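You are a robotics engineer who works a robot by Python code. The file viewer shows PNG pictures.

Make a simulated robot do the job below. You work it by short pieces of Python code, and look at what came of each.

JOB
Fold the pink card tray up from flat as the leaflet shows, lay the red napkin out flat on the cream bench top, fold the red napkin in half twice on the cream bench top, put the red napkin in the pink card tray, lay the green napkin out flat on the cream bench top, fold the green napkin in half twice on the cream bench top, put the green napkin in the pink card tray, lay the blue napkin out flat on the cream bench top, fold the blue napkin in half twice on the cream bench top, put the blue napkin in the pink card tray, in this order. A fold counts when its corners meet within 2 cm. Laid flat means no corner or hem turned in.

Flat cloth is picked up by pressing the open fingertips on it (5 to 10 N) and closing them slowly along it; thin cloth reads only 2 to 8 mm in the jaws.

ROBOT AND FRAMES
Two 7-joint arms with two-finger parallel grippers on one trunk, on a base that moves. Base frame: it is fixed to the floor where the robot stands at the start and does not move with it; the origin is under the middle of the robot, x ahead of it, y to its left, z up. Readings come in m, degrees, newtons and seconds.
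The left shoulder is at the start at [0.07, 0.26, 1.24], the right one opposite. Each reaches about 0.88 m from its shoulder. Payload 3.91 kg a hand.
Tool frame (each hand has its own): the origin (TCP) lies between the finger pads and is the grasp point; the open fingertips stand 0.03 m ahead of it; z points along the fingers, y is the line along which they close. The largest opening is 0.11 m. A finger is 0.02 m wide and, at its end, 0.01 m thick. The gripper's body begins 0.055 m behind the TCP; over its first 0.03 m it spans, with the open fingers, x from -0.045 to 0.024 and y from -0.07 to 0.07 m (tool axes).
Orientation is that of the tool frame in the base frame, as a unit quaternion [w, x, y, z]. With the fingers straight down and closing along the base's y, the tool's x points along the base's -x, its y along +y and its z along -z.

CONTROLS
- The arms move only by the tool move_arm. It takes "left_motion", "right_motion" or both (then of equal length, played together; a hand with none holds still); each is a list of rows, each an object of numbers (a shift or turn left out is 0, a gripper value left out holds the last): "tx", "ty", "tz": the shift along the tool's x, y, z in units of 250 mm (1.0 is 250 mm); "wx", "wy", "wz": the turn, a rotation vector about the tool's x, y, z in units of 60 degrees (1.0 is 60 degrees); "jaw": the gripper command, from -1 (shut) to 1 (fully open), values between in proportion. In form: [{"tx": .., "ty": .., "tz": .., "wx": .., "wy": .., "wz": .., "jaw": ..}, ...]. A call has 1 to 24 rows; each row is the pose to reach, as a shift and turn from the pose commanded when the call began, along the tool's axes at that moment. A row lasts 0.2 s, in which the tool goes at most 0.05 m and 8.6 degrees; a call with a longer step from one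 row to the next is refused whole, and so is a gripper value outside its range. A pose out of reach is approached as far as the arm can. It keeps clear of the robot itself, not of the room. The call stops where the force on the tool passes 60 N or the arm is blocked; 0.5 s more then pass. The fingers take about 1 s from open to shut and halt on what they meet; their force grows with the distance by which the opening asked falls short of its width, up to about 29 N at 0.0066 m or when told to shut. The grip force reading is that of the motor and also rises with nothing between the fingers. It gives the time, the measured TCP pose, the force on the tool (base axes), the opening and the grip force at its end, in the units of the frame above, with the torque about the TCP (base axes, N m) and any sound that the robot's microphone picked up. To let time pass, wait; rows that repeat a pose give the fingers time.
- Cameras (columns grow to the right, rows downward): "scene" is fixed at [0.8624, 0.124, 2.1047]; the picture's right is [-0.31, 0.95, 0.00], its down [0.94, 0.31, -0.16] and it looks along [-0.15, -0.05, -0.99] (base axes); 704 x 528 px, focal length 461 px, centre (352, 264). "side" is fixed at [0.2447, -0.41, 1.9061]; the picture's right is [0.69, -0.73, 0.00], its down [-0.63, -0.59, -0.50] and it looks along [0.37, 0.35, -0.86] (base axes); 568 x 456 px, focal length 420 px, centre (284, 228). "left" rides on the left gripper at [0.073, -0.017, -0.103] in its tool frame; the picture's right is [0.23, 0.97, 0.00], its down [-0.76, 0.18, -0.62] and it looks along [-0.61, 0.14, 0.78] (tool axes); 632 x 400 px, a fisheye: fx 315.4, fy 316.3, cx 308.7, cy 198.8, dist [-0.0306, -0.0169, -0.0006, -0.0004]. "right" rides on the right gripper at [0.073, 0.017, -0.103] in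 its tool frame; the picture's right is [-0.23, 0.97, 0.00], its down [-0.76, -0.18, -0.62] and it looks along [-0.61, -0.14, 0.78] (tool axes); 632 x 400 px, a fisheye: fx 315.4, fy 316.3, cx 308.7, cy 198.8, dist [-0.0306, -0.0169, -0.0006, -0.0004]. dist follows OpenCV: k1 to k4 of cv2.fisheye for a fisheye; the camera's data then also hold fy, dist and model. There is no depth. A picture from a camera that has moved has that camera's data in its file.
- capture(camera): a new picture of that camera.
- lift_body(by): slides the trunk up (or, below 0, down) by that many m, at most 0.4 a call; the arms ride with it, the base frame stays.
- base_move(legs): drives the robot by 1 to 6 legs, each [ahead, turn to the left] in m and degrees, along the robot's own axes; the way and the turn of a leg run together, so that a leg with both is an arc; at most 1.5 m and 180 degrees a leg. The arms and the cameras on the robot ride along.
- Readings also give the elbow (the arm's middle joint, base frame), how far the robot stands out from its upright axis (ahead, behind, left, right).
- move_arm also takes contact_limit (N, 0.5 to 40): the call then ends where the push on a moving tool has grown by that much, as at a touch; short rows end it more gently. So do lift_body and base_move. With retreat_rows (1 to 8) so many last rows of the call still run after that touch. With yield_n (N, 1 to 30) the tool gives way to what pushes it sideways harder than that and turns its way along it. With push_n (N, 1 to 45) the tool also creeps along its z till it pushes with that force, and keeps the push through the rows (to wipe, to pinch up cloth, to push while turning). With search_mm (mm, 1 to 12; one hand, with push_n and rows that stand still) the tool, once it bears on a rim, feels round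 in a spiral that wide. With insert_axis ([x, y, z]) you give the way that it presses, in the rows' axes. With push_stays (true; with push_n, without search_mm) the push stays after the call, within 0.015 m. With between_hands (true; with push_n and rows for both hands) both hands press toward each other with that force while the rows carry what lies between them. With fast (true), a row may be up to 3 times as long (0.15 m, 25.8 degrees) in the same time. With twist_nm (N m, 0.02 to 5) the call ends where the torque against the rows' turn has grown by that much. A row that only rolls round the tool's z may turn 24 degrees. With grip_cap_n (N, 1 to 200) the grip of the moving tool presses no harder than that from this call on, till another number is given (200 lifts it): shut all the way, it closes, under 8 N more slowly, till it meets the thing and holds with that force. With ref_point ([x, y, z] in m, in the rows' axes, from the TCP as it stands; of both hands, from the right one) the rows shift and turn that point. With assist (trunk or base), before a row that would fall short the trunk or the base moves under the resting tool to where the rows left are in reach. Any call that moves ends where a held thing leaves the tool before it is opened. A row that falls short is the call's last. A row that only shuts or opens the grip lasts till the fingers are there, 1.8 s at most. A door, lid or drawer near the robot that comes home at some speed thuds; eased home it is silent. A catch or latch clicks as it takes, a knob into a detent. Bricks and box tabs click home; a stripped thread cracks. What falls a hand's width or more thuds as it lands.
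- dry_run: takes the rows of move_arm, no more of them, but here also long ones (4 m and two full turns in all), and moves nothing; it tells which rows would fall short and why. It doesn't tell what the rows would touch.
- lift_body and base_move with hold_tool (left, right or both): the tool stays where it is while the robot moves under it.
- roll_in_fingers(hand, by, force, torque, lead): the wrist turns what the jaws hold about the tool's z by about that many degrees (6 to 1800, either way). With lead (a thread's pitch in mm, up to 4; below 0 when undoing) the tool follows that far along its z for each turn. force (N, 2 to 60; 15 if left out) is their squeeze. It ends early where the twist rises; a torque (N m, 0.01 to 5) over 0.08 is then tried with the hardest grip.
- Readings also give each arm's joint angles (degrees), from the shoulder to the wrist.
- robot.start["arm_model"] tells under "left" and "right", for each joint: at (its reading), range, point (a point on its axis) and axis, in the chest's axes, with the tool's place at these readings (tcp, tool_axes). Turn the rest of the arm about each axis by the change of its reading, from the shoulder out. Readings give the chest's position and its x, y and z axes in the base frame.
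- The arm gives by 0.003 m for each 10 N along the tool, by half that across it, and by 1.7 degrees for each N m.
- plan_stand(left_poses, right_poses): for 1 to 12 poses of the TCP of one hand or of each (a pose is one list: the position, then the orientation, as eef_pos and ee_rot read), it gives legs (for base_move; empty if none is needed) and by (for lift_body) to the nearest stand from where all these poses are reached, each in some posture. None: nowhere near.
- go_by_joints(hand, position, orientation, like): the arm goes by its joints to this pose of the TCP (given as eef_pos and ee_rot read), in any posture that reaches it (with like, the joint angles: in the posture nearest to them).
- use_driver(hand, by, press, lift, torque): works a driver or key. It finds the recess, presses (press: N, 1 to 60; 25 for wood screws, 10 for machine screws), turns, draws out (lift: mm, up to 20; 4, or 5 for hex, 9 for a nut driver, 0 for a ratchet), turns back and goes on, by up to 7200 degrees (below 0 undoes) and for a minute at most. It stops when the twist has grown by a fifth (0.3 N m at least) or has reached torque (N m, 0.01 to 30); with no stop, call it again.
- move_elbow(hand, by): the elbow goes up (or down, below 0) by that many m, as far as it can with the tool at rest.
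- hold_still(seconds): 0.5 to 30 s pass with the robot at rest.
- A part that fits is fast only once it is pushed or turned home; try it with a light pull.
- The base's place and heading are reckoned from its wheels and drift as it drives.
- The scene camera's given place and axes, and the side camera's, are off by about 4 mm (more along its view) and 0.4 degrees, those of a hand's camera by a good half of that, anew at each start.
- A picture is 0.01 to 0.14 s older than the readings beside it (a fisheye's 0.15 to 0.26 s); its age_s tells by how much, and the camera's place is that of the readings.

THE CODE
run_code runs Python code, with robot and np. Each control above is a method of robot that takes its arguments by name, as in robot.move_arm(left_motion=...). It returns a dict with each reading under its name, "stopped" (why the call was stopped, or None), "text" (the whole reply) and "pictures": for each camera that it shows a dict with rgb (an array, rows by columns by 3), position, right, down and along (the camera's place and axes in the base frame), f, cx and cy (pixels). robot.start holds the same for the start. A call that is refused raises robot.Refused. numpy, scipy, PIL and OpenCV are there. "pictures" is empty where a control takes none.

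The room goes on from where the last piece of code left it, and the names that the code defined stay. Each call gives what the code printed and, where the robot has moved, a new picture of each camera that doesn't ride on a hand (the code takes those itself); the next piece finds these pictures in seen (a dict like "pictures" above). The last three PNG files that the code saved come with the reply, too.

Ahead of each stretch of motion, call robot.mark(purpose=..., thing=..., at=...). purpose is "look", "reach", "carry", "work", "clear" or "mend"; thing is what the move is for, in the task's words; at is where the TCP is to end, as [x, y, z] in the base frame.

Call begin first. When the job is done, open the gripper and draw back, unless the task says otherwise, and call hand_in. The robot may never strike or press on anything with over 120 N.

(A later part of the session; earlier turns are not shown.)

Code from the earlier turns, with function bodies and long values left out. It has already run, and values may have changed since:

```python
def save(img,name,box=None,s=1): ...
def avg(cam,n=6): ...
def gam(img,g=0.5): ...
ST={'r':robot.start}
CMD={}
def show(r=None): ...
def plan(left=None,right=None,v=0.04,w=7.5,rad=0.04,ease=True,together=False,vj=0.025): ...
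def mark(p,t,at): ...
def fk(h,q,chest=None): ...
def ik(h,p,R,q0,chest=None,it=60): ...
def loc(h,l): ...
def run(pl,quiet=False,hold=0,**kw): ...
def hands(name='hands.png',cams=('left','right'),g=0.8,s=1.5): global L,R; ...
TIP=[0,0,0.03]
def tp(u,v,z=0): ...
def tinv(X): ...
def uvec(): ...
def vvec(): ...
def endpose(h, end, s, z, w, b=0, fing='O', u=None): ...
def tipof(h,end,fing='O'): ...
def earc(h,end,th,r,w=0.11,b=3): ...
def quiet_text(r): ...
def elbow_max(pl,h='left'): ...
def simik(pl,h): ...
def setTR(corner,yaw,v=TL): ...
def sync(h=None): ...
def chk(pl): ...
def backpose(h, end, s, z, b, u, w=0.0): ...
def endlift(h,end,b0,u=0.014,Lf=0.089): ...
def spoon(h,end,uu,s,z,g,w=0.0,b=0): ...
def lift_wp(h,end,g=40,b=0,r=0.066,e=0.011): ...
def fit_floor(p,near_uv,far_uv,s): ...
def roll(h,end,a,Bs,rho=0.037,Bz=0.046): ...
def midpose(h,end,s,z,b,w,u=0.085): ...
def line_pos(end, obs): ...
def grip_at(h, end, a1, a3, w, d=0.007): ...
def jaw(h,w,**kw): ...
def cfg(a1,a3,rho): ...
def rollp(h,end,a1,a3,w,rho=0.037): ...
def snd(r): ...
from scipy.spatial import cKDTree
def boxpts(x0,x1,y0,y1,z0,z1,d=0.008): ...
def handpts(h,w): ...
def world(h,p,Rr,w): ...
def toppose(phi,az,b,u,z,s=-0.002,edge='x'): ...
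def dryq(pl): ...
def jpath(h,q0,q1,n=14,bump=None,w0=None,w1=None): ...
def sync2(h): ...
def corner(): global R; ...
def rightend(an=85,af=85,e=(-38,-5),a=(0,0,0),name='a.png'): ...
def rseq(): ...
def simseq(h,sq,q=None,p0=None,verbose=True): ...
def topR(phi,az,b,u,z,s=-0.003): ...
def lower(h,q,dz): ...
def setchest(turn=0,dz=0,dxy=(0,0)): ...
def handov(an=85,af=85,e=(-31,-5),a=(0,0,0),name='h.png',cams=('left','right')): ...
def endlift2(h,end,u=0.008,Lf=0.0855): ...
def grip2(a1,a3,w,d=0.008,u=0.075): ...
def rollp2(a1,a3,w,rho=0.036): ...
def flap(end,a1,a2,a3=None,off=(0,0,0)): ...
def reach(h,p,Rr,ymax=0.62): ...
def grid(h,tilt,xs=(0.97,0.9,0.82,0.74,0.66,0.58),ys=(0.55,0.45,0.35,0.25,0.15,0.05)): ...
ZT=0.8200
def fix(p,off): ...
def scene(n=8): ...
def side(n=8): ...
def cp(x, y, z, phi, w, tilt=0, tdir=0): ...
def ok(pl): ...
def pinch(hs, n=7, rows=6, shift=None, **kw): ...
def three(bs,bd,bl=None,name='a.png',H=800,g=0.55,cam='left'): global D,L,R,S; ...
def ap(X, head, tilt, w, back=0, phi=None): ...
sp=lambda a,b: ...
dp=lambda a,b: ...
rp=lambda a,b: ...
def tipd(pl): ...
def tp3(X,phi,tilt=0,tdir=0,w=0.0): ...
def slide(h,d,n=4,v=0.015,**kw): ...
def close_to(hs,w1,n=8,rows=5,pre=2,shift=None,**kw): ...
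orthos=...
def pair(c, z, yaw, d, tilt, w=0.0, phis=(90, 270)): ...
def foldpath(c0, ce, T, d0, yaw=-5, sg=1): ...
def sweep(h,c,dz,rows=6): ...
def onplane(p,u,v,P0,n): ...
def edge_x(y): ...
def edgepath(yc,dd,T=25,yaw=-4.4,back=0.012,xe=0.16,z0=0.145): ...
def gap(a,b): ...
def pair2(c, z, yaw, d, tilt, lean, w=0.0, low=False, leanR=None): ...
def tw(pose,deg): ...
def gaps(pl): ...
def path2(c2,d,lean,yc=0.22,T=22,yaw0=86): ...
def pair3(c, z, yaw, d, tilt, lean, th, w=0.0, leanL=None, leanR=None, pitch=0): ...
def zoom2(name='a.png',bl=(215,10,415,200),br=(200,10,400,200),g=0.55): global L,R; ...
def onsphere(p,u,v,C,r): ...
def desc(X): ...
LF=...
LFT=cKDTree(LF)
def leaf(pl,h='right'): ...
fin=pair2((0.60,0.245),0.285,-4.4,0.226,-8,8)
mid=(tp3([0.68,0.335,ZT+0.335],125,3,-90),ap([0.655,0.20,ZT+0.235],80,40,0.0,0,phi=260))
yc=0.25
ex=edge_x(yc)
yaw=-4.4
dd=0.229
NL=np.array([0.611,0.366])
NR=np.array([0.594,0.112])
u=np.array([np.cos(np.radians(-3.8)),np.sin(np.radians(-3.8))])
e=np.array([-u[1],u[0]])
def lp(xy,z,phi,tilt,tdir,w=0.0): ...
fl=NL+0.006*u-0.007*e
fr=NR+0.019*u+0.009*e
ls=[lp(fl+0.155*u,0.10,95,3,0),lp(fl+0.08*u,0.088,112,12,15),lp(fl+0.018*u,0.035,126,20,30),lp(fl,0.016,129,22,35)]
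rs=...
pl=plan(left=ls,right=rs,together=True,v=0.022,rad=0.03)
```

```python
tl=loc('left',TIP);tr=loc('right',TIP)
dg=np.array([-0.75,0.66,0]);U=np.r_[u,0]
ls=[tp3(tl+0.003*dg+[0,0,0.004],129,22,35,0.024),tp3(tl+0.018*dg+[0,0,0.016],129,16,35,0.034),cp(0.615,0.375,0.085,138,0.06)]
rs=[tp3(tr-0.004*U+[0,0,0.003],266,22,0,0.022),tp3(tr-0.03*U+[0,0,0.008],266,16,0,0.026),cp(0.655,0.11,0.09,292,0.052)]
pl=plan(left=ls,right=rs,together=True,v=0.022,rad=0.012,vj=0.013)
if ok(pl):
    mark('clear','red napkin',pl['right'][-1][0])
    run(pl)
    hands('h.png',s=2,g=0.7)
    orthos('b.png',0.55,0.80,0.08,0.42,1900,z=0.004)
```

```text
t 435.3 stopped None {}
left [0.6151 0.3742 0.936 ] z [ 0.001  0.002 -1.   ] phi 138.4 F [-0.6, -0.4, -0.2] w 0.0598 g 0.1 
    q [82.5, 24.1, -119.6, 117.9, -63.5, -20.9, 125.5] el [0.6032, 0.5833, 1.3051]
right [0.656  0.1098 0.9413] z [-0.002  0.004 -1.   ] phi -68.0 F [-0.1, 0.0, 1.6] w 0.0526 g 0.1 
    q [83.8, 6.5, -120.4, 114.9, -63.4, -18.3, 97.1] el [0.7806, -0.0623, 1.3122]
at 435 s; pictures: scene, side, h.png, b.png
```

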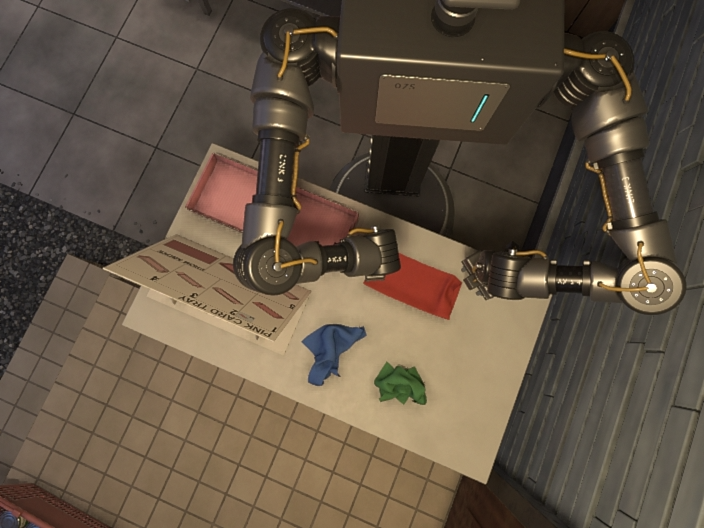

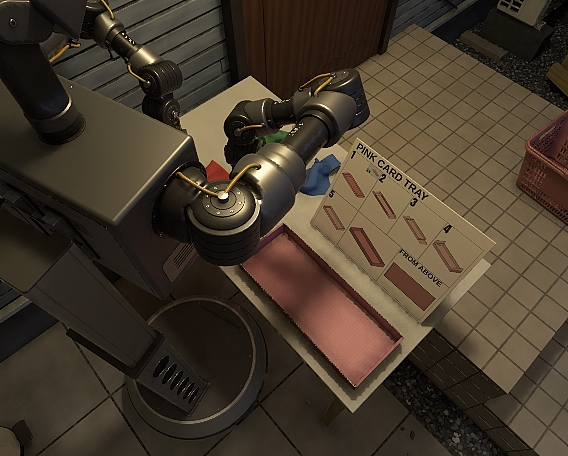

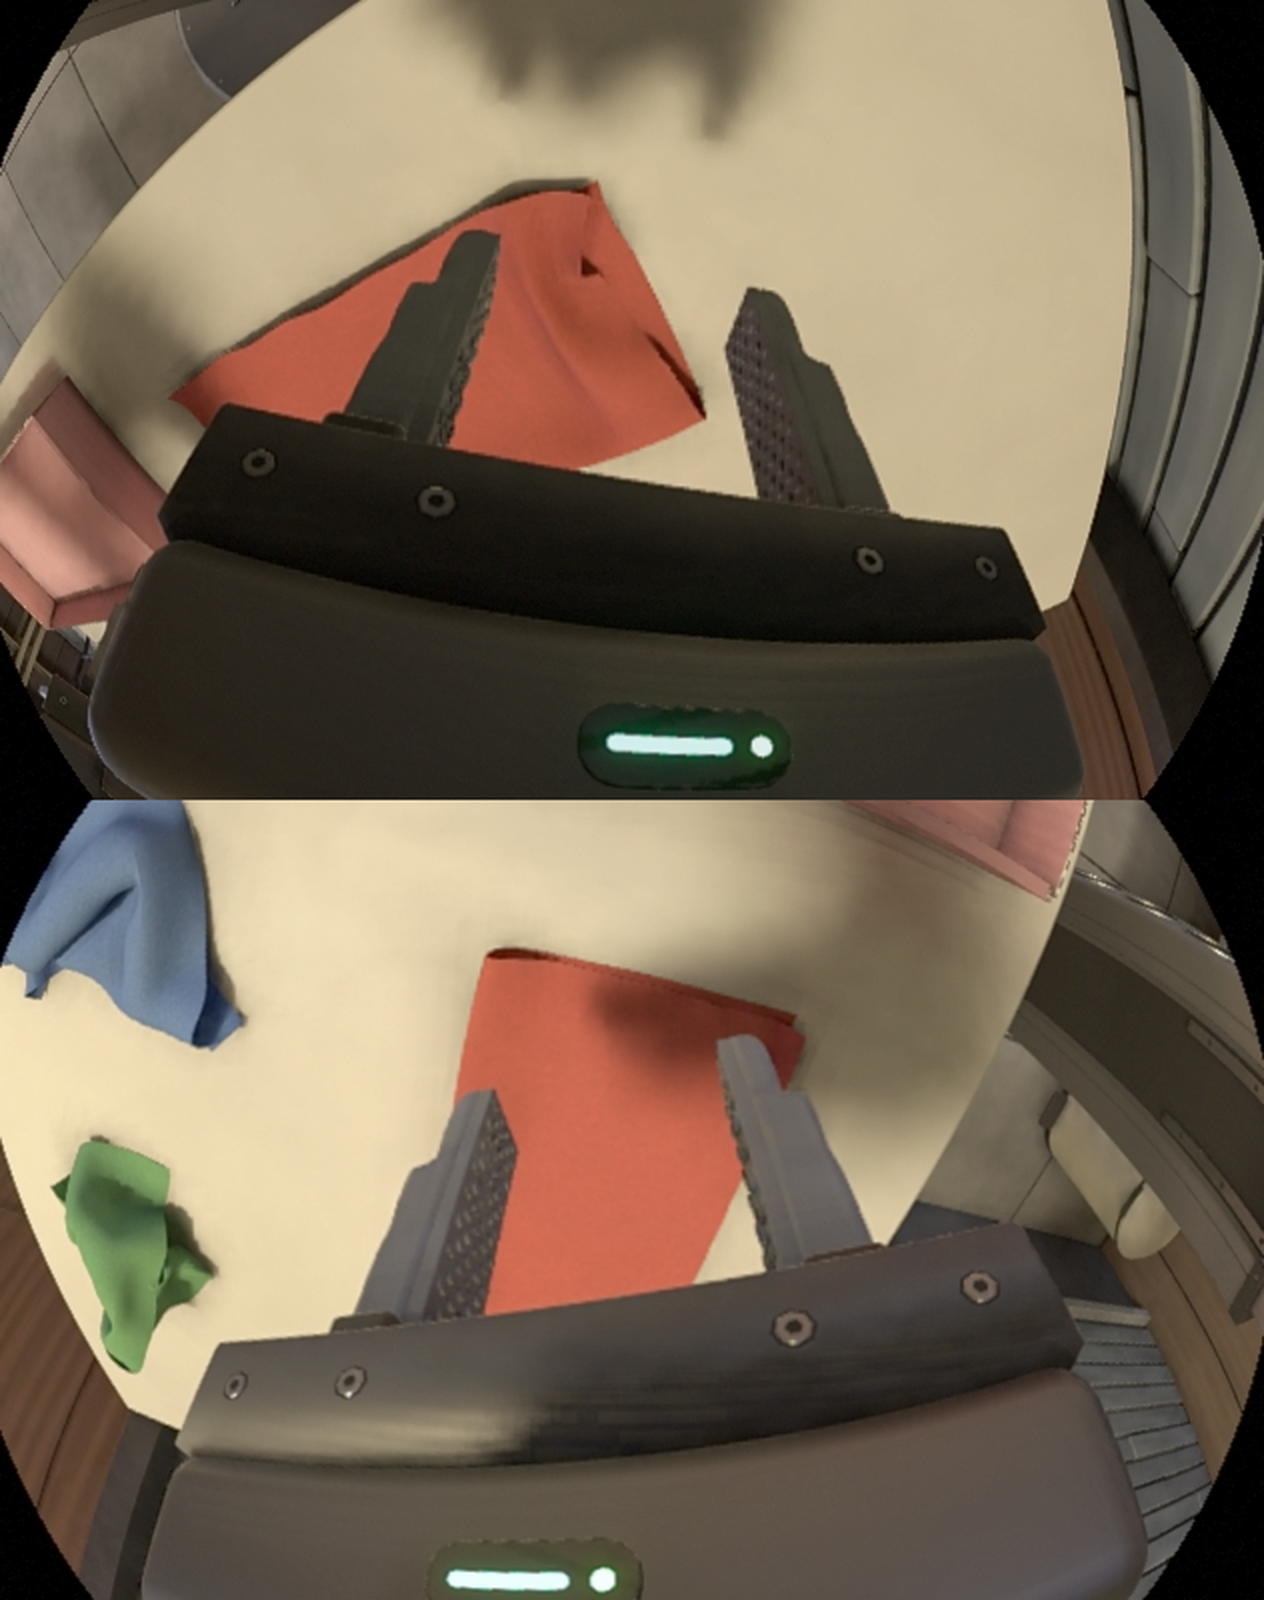

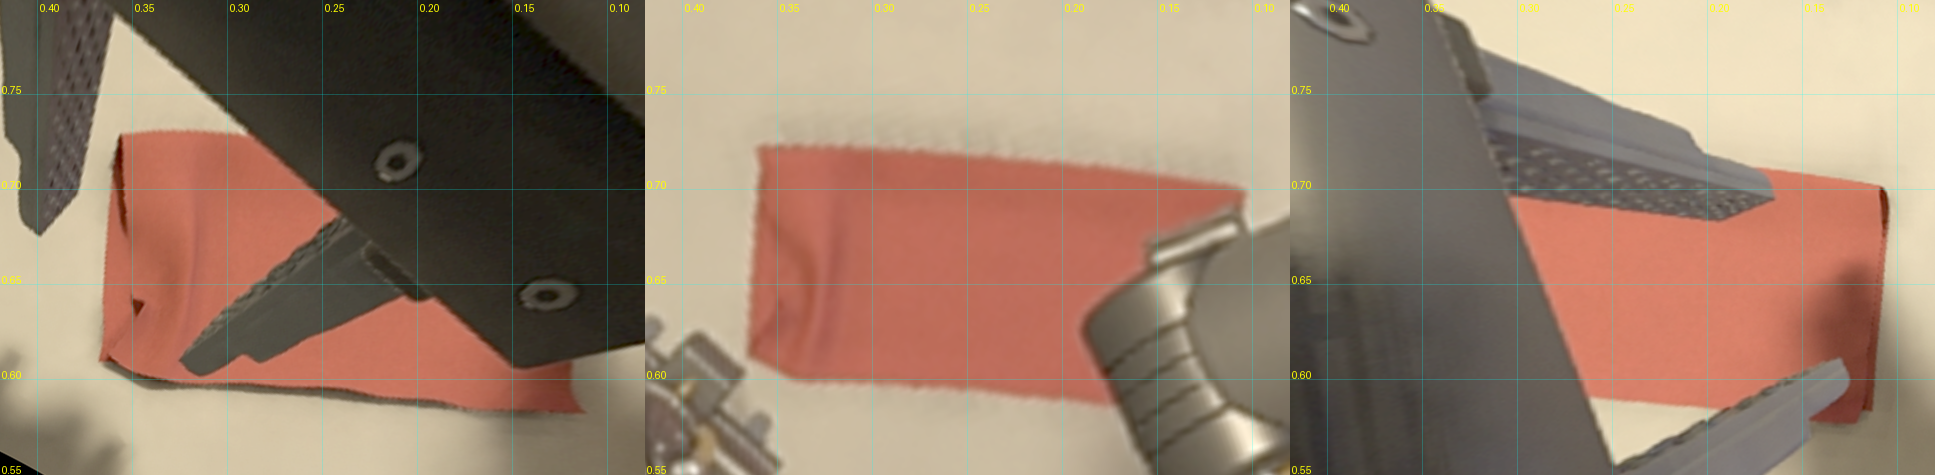

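```python
sync()
Fm=np.array([0.716,0.2325]);Nm=np.array([0.596,0.2405]);u=(Fm-Nm)/np.linalg.norm(Fm-Nm);print(np.degrees(np.arctan2(u[1],u[0])))
gF=Fm-0.008*u
pl=plan(right=[cp(*(gF+[0,-0.02]),0.055,340,0.056),cp(*gF,0.03,356,0.056),cp(*gF,0.007,356,0.056)],v=0.028,rad=0.02)
if ok(pl):
    mark('reach','red napkin',pl['right'][-1][0])
    run(pl,quiet=True)
    mark('work','red napkin',pl['right'][-1][0])
    pinch('right',n=8,rows=7)
    show()
    hands('h.png',s=1.5,g=0.7)
    orthos('b.png',0.55,0.80,0.08,0.42,1900,z=0.004)
```

```text
-3.814074834290345
t 447.2 stopped None {}
left [0.6146 0.3741 0.9363] z [ 0.001  0.002 -1.   ] phi 138.4 F [-0.6, -0.3, 0.5] w 0.0598 g 0.0 
    q [82.3, 24.0, -119.7, 117.6, -63.3, -21.0, 125.3] el [0.6016, 0.5853, 1.3093]
right [0.7085 0.2334 0.8516] z [ 0. -0. -1.] phi -4.1 F [-0.3, -1.2, 6.9] w 0.0072 g 4.6 
    q [72.9, -9.8, -121.9, 71.5, -57.7, -7.3, 11.5] el [0.7293, 0.0371, 1.2437]
at 447 s; pictures: scene, side, h.png, b.png
```

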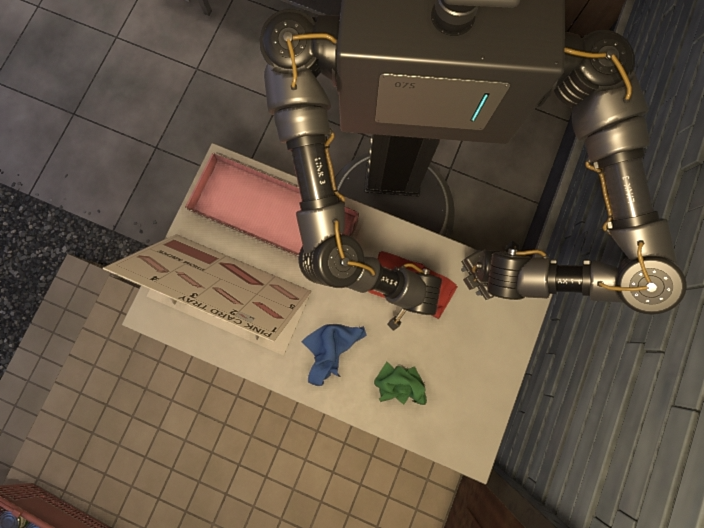

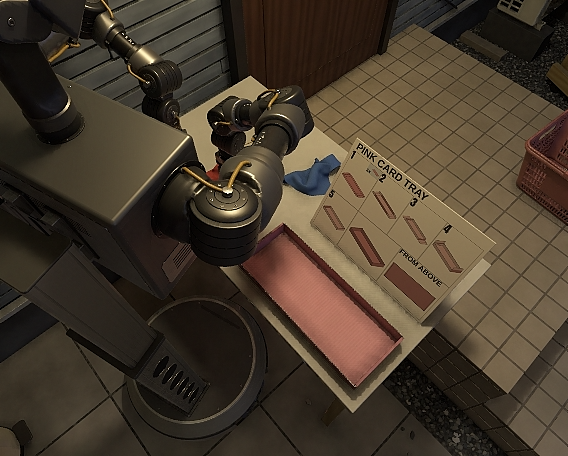

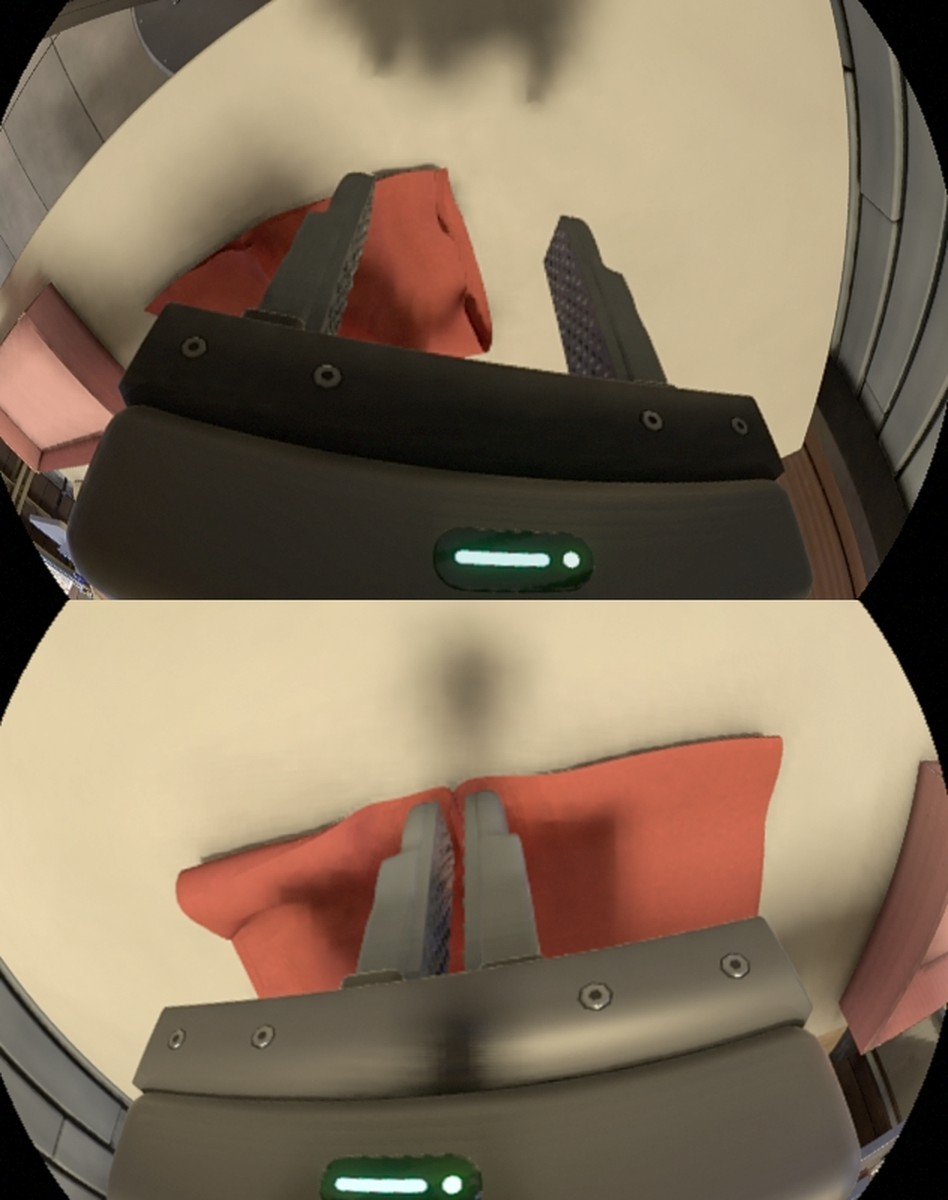

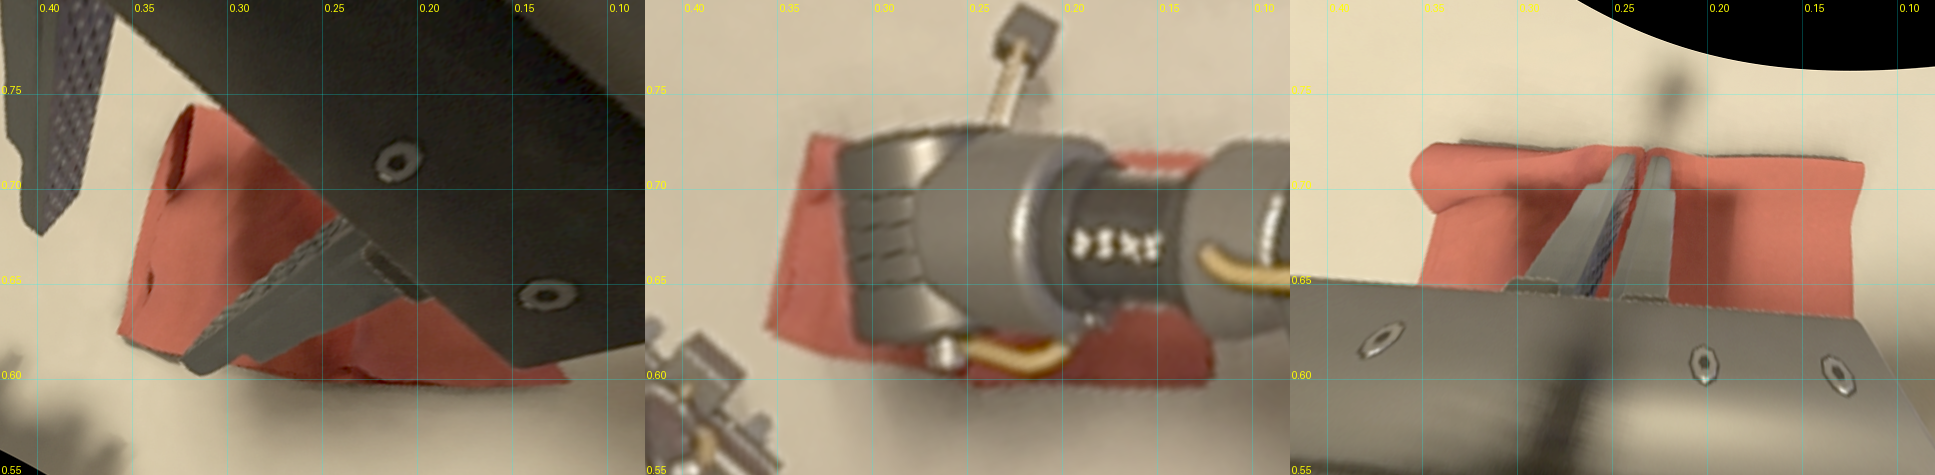

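```python
jaw('right',0);print(ST['r']['right_width'],ST['r']['right_finger_force'])
tr=loc('right',TIP)
r1=tp3([tr[0],tr[1],ZT+0.025],356,5,176);r2=tp3([tr[0]+0.003,tr[1],ZT+0.062],356,18,176)
l1=cp(0.595,0.30,0.08,155,0.06,4,-4);l2=cp(0.605,0.241,0.07,169,0.06,8,-4)
pl=plan(left=[l1,l2],right=[r1,r2],together=True,v=0.02,rad=0.02)
print(gaps(pl),simik(pl,'left')[1])
if gaps(pl)>0.02 and ok(pl):
    mark('work','red napkin',pl['right'][-1][0])
    run(pl)
    hands('h.png',s=2,g=0.6)
    orthos('b.png',0.55,0.80,0.08,0.42,1900,z=0.004)
```

```text
0.0072 5.3
0.041 [  67.    7. -105.  115.  -84.  -36.  172.]
NOT OK left hand would fall short: row 9 (row 9: joint 5, 7 at its end (1 is at the shoulder); short by 0.007 m and 2.0 degrees; the last pose is in reach with the trunk moved by -0.05 m; with assist the robot looks for a place from which the rows are in reach) 0.58
at 448 s; pictures: scene, side
```

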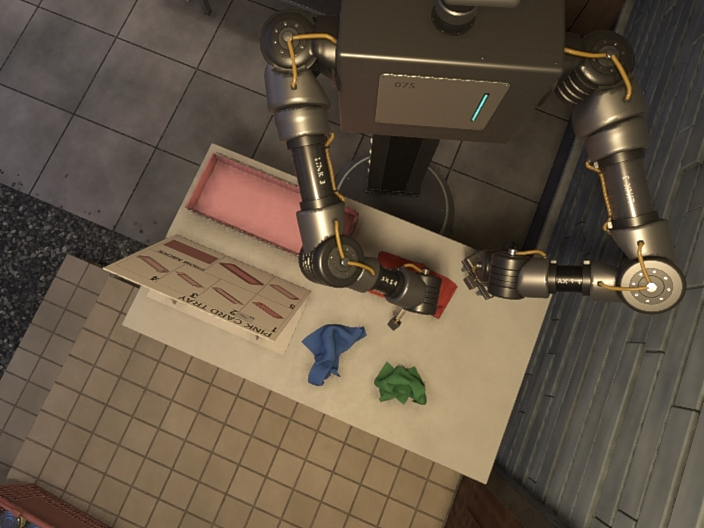

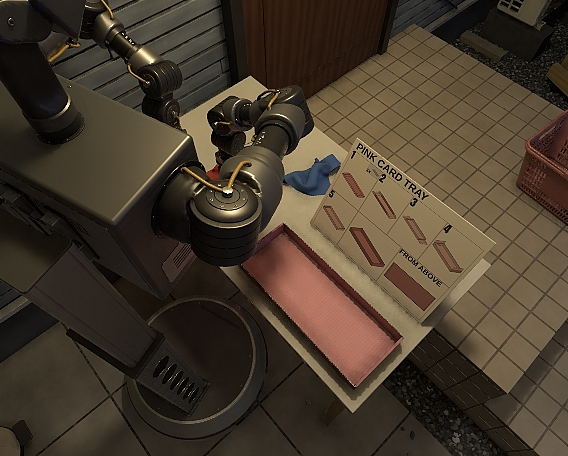

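```python
r1=tp3([tr[0]+0.002,tr[1],ZT+0.025],354,5,174);r2=tp3([tr[0]+0.012,tr[1]-0.006,ZT+0.062],350,18,170)
l1=cp(0.60,0.30,0.08,152,0.06,3,-10);l2=cp(0.612,0.247,0.07,164,0.06,5,-10)
pl=plan(left=[l1,l2],right=[r1,r2],together=True,v=0.02,rad=0.02)
print(gaps(pl),simik(pl,'left')[1])
if gaps(pl)>0.02 and ok(pl):
    mark('work','red napkin',pl['right'][-1][0])
    run(pl)
    hands('h.png',s=2,g=0.6)
    orthos('b.png',0.55,0.80,0.08,0.42,1900,z=0.004)
```

```text
0.037 [  76.    5. -117.  114.  -69.  -28.  168.]
t 449.7 stopped None {}
left [0.6094 0.2463 0.9211] z [ 0.088 -0.017 -0.996] phi 163.5 F [-0.7, -0.4, 0.2] w 0.0598 g 0.0 
    q [76.3, 4.6, -117.2, 114.2, -68.7, -28.9, 168.5] el [0.6461, 0.4628, 1.2676]
right [0.729  0.2257 0.9103] z [-0.311  0.052 -0.949] phi -9.7 F [-0.2, 0.3, -0.2] w 0.0026 g 28.9 
    q [76.7, -4.1, -114.4, 66.5, -61.6, 15.0, 6.0] el [0.7511, 0.0095, 1.274]
at 450 s; pictures: scene, side, h.png, b.png
```

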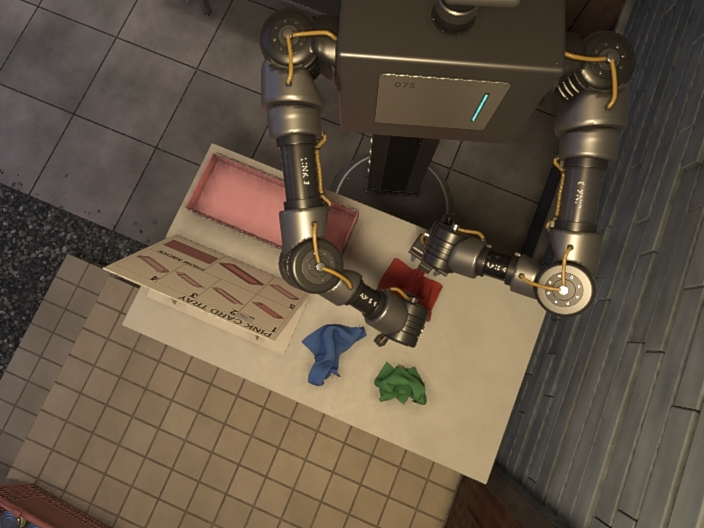

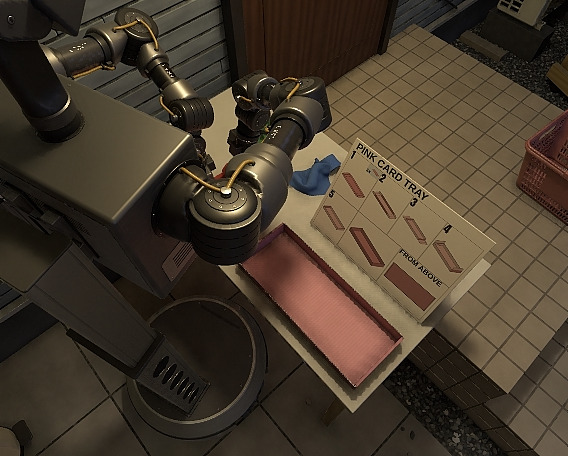

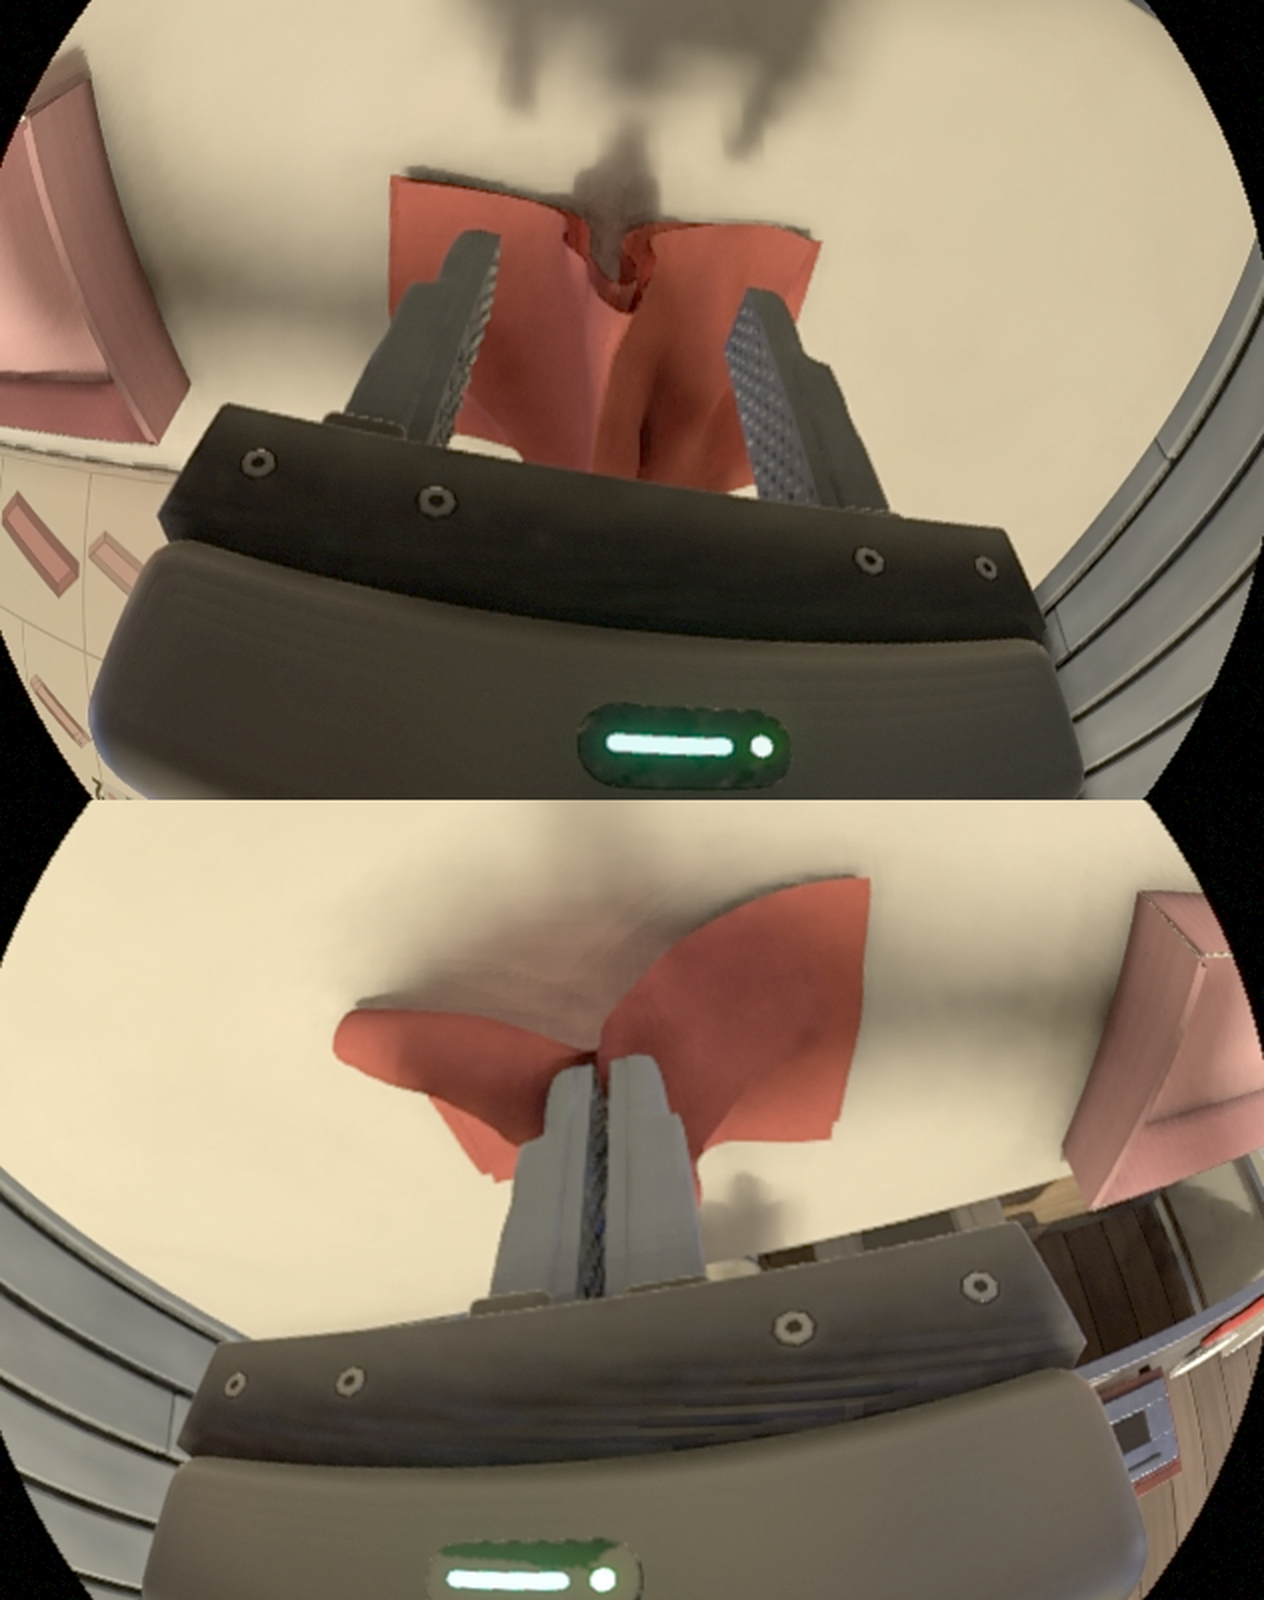

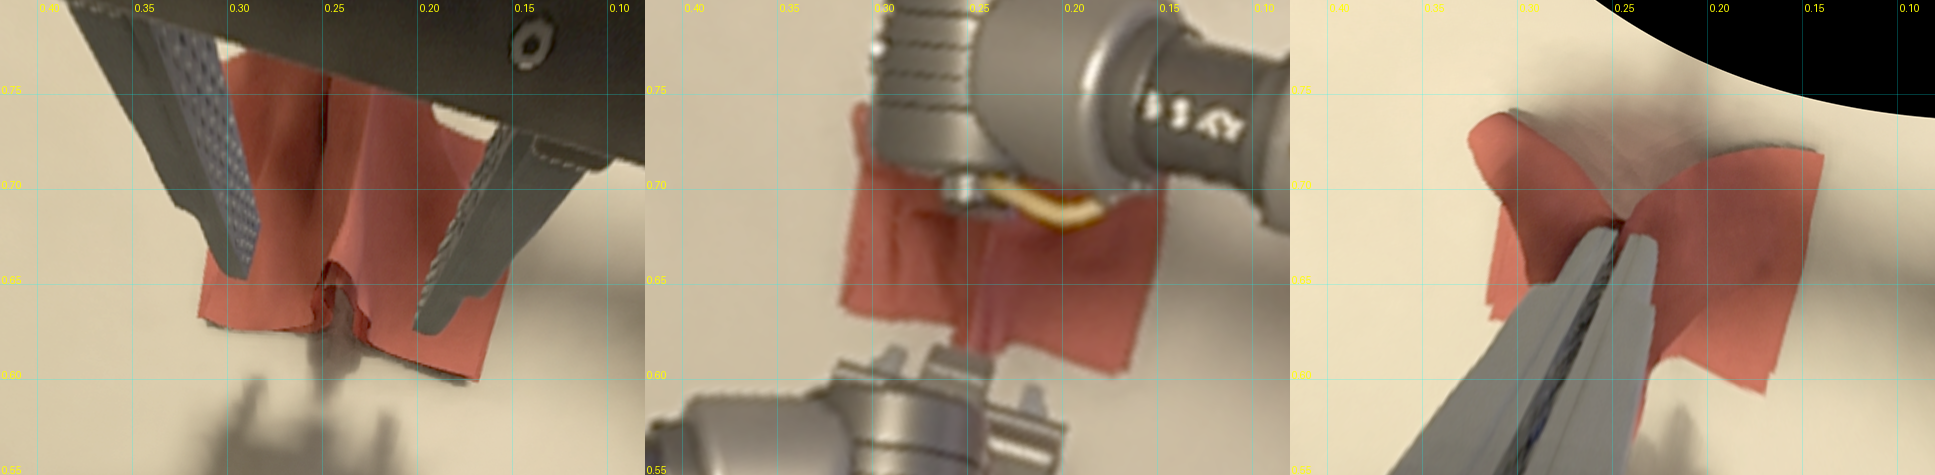

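```python
L=avg('left',6);save(gam(L['rgb'],0.55),'a.png',(260,85,370,195),9)
three((400,250,450,300),None,None,'b.png',900)
tr=loc('right',TIP);print(tr,L['position'])
nn=np.array([np.cos(np.radians(-12)),np.sin(np.radians(-12)),0])
for nm,(u_,v_) in dict(out=(313,155),inn=(311,142)).items():
    for x0 in (0.612,0.618): print(nm,onplane(L,u_,v_,[x0,0.243,0],nn)-[0,0,ZT])
```

```text
x0 0 [0.7197 0.2273 0.8818] [0.5242 0.252  1.0151]
out [0.6129 0.2474 0.0713]
out [0.6189 0.2471 0.063 ]
inn [0.6127 0.2464 0.0601]
inn [0.6186 0.246  0.0511]
at 450 s; pictures: a.png, b.png
```

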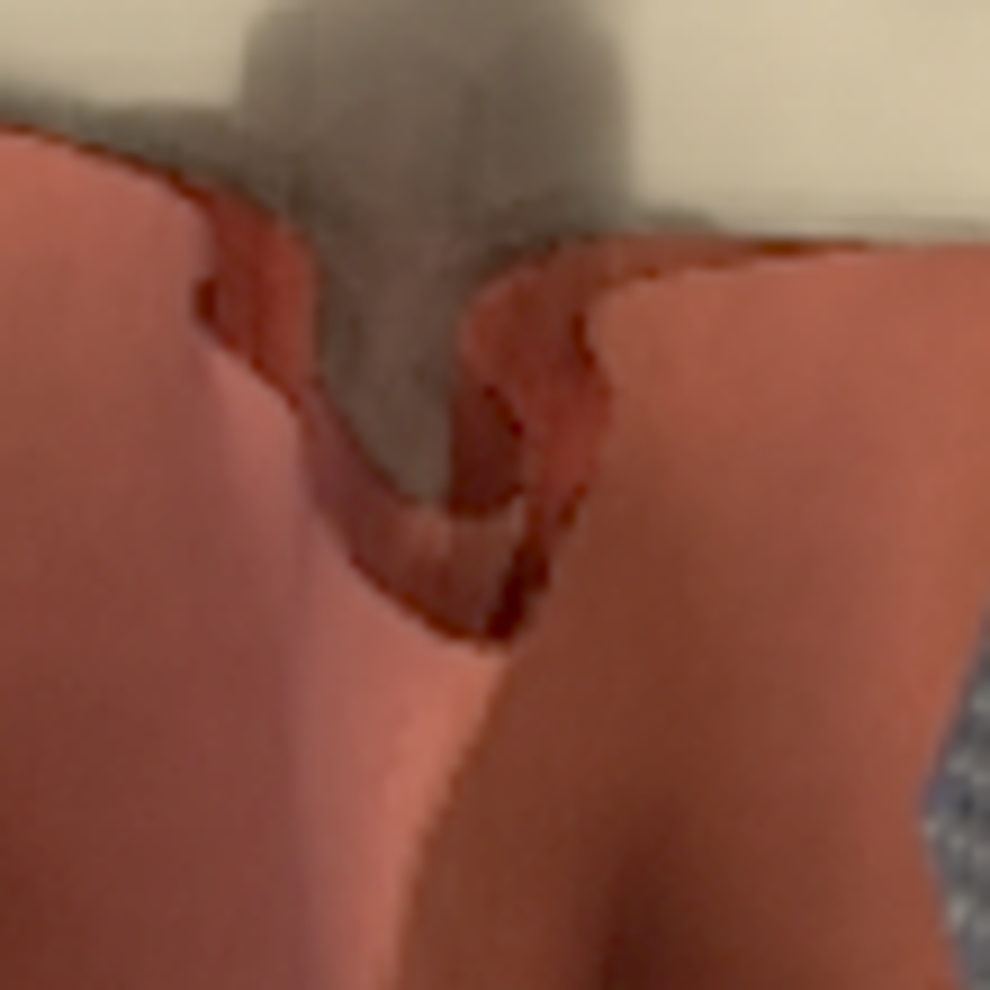

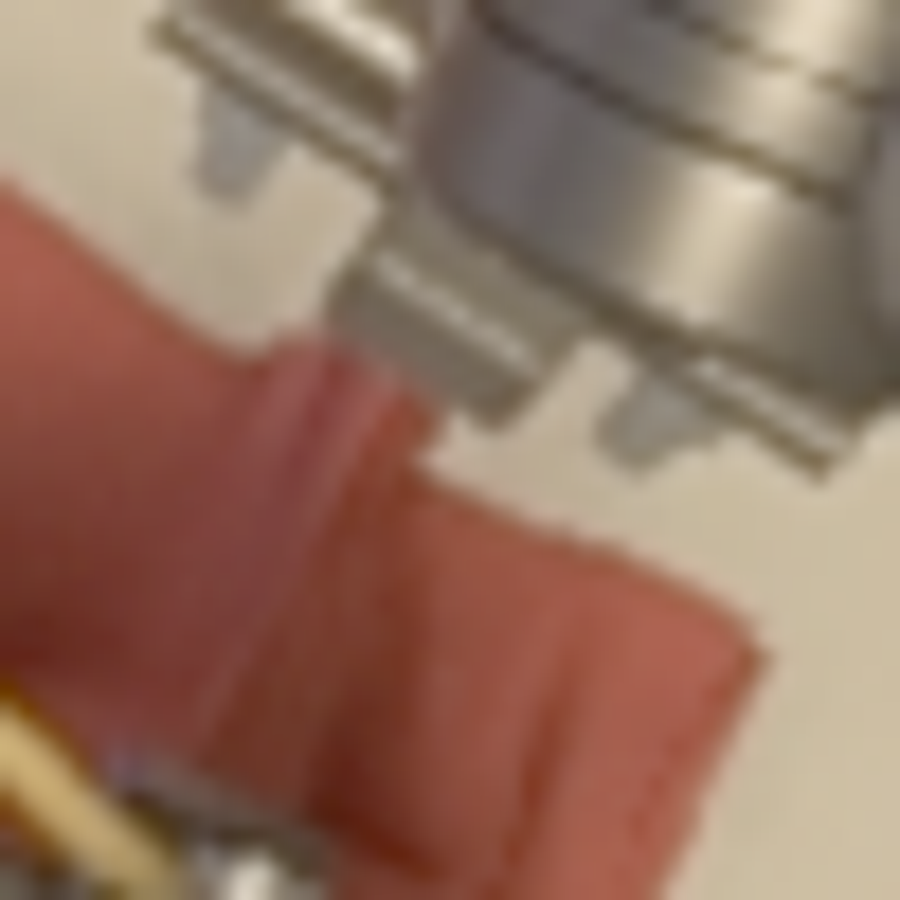

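```python
sync('left')
g=tp3([0.634,0.2415,ZT+0.028],166,6,-10,0.05)
pl=plan(left=[tp3([0.628,0.243,ZT+0.055],165,6,-10,0.056),g],right=[tuple(CMD['right'])]*2,together=True,v=0.018,rad=0.015)
print(gaps(pl));pl={'left':pl['left']}
pl['left']+= [(g[0],g[1],0.05*(1-(i+1)/5)) for i in range(5)]
if ok(pl):
    mark('reach','red napkin',g[0])
    run(pl,hold=1)
    hands('h.png',s=2,g=0.6)
    orthos('b.png',0.55,0.80,0.08,0.42,1900,z=0.004)
```

```text
0.035
t 455.3 stopped None {}
left [0.6305 0.2431 0.8765] z [ 0.102 -0.021 -0.995] phi 165.8 F [0.0, 0.4, 0.4] w 0.0039 g 12.6 
    q [72.4, 4.7, -118.6, 104.4, -62.9, -30.0, 160.4] el [0.6377, 0.4587, 1.2389]
right [0.7288 0.2257 0.91  ] z [-0.307  0.052 -0.95 ] phi -9.6 F [0.3, 0.0, 0.1] w 0.0026 g 29.3 
    q [77.0, -3.9, -114.2, 67.0, -61.9, 14.9, 6.3] el [0.7521, 0.007, 1.2691]
at 455 s; pictures: scene, side, h.png, b.png
```

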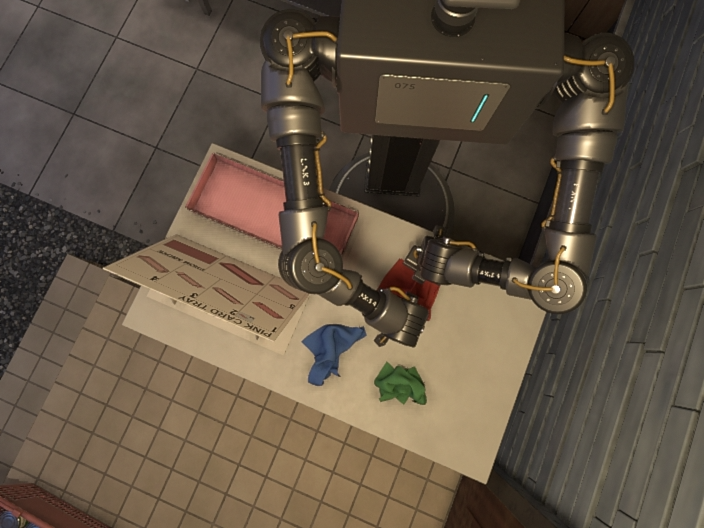

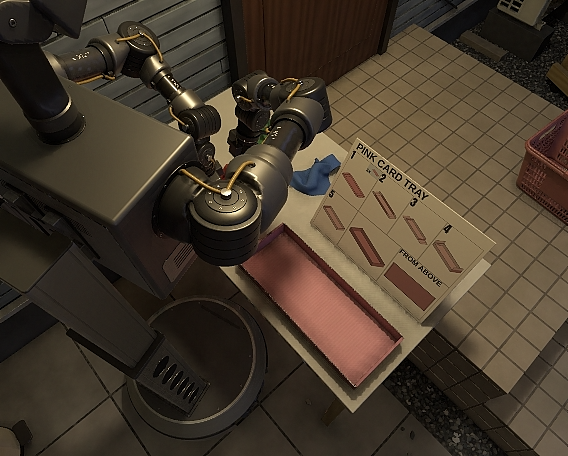

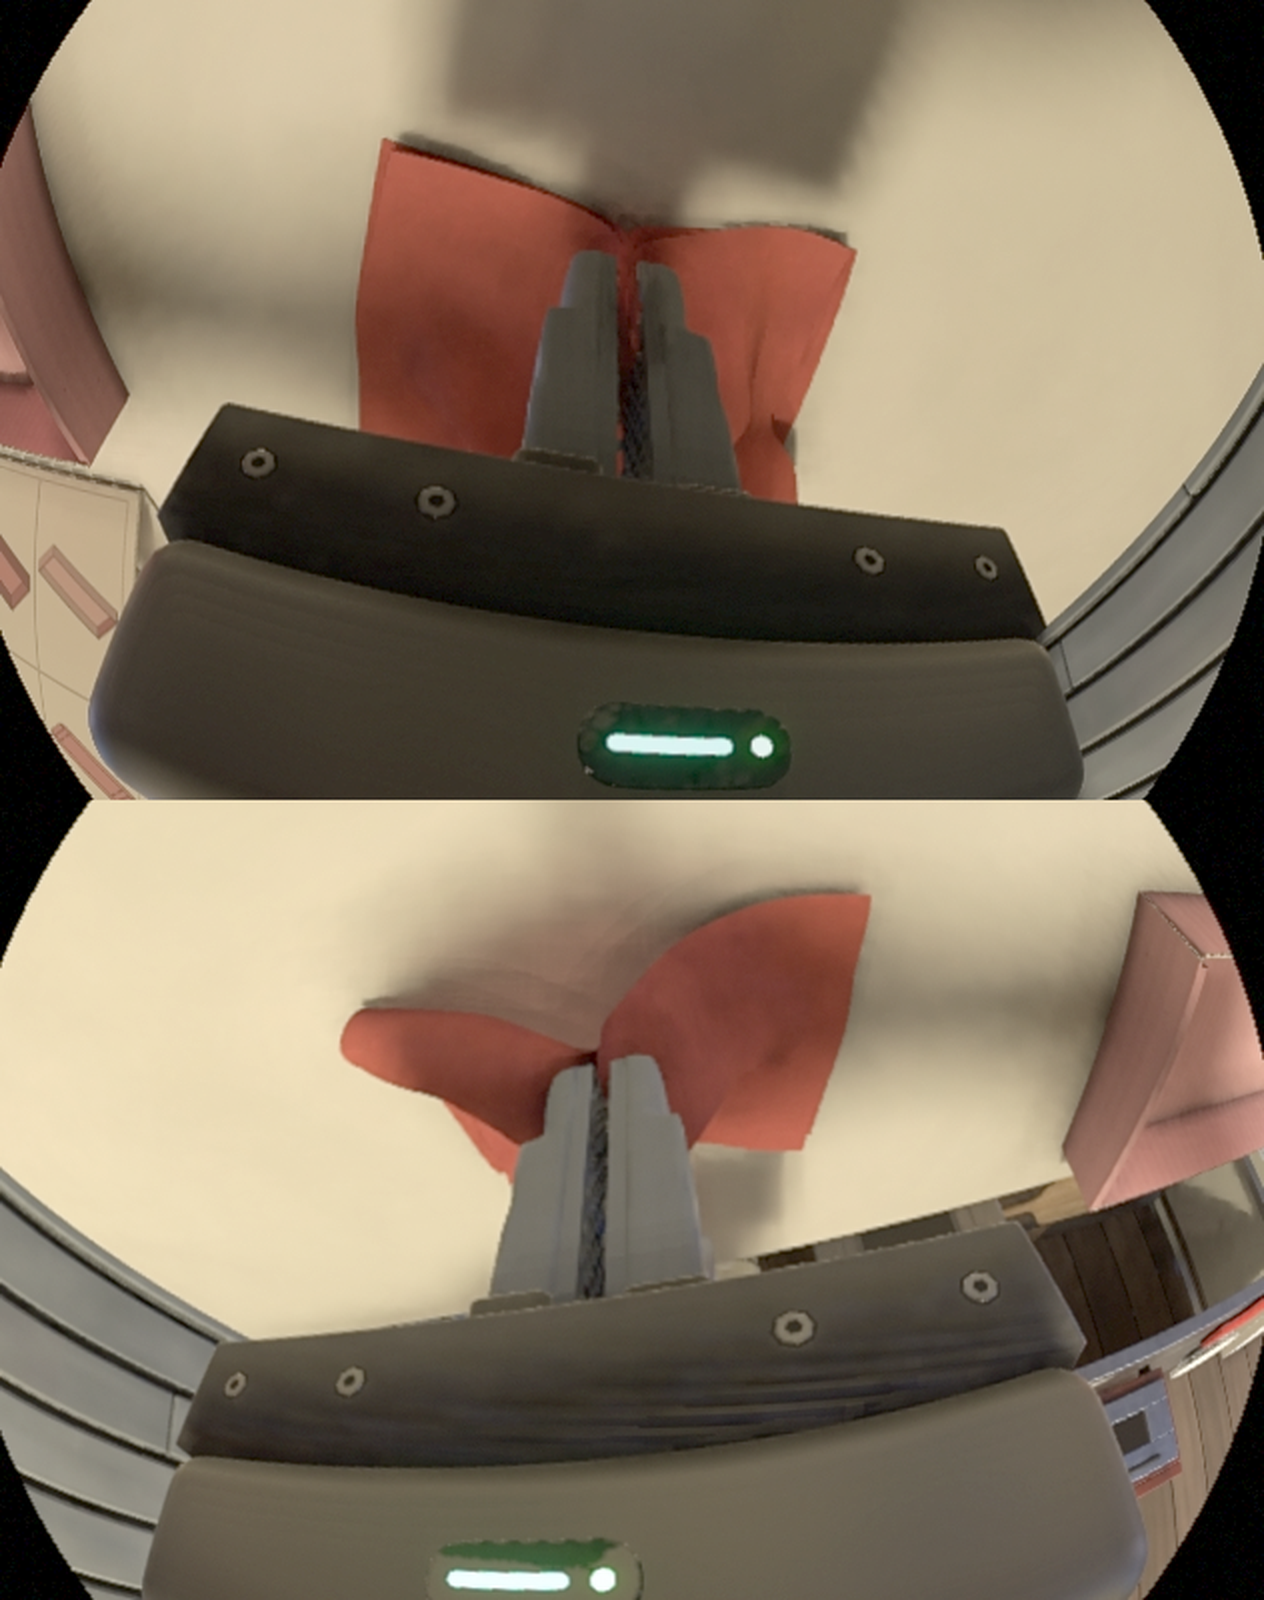

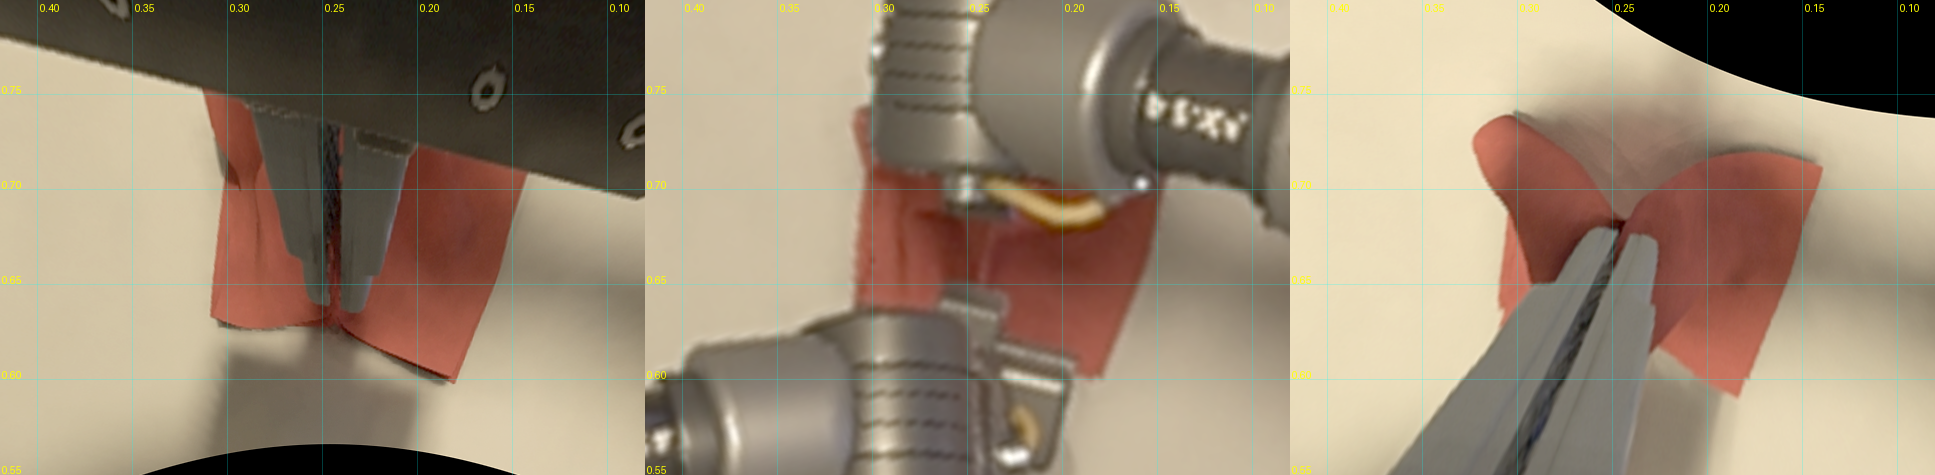

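```python
sync()
tl=loc('left',TIP);tr=loc('right',TIP);c2=((tl+tr)/2)[:2];print(np.linalg.norm(tl-tr),c2)
d2=0.0915
w1=pair3(c2+[-0.004,0],0.085,72,d2+0.001,0,8,10,leanL=6,leanR=15);w2=pair3(c2+[-0.03,-0.005],0.135,50,d2,0,8,4,leanL=6,leanR=13);w3=pair3((0.575,0.225),0.14,18,d2,-12,8,4,leanL=7,leanR=11)
pl=plan(left=[w1[0],w2[0],w3[0]],right=[w1[1],w2[1],w3[1]],together=True,v=0.024,w=7,rad=0.03)
print(gaps(pl),min(tipd(pl)),max(tipd(pl)))
if ok(pl):
    mark('work','red napkin',pl['right'][-1][0])
    run(pl)
    zoom2()
```

```text
0.09405507355366197 [0.6766 0.2349]
0.027 0.088 0.093
t 458.2 stopped None {}
left [0.5645 0.2722 0.9867] z [-0.163 -0.181 -0.97 ] phi 109.8 F [0.2, -1.5, 0.4] w 0.0039 g 12.2 
    q [83.2, 17.1, -112.5, 125.5, -62.3, -10.2, 109.5] el [0.6296, 0.5424, 1.3156]
right [0.5977 0.1784 0.9916] z [-0.255  0.121 -0.959] phi -74.5 F [-0.2, 1.2, 0.4] w 0.0026 g 29.1 
    q [77.1, 6.7, -101.4, 114.0, -69.7, -7.4, 101.5] el [0.774, -0.0591, 1.2806]
at 459 s; pictures: scene, side, a.png
```

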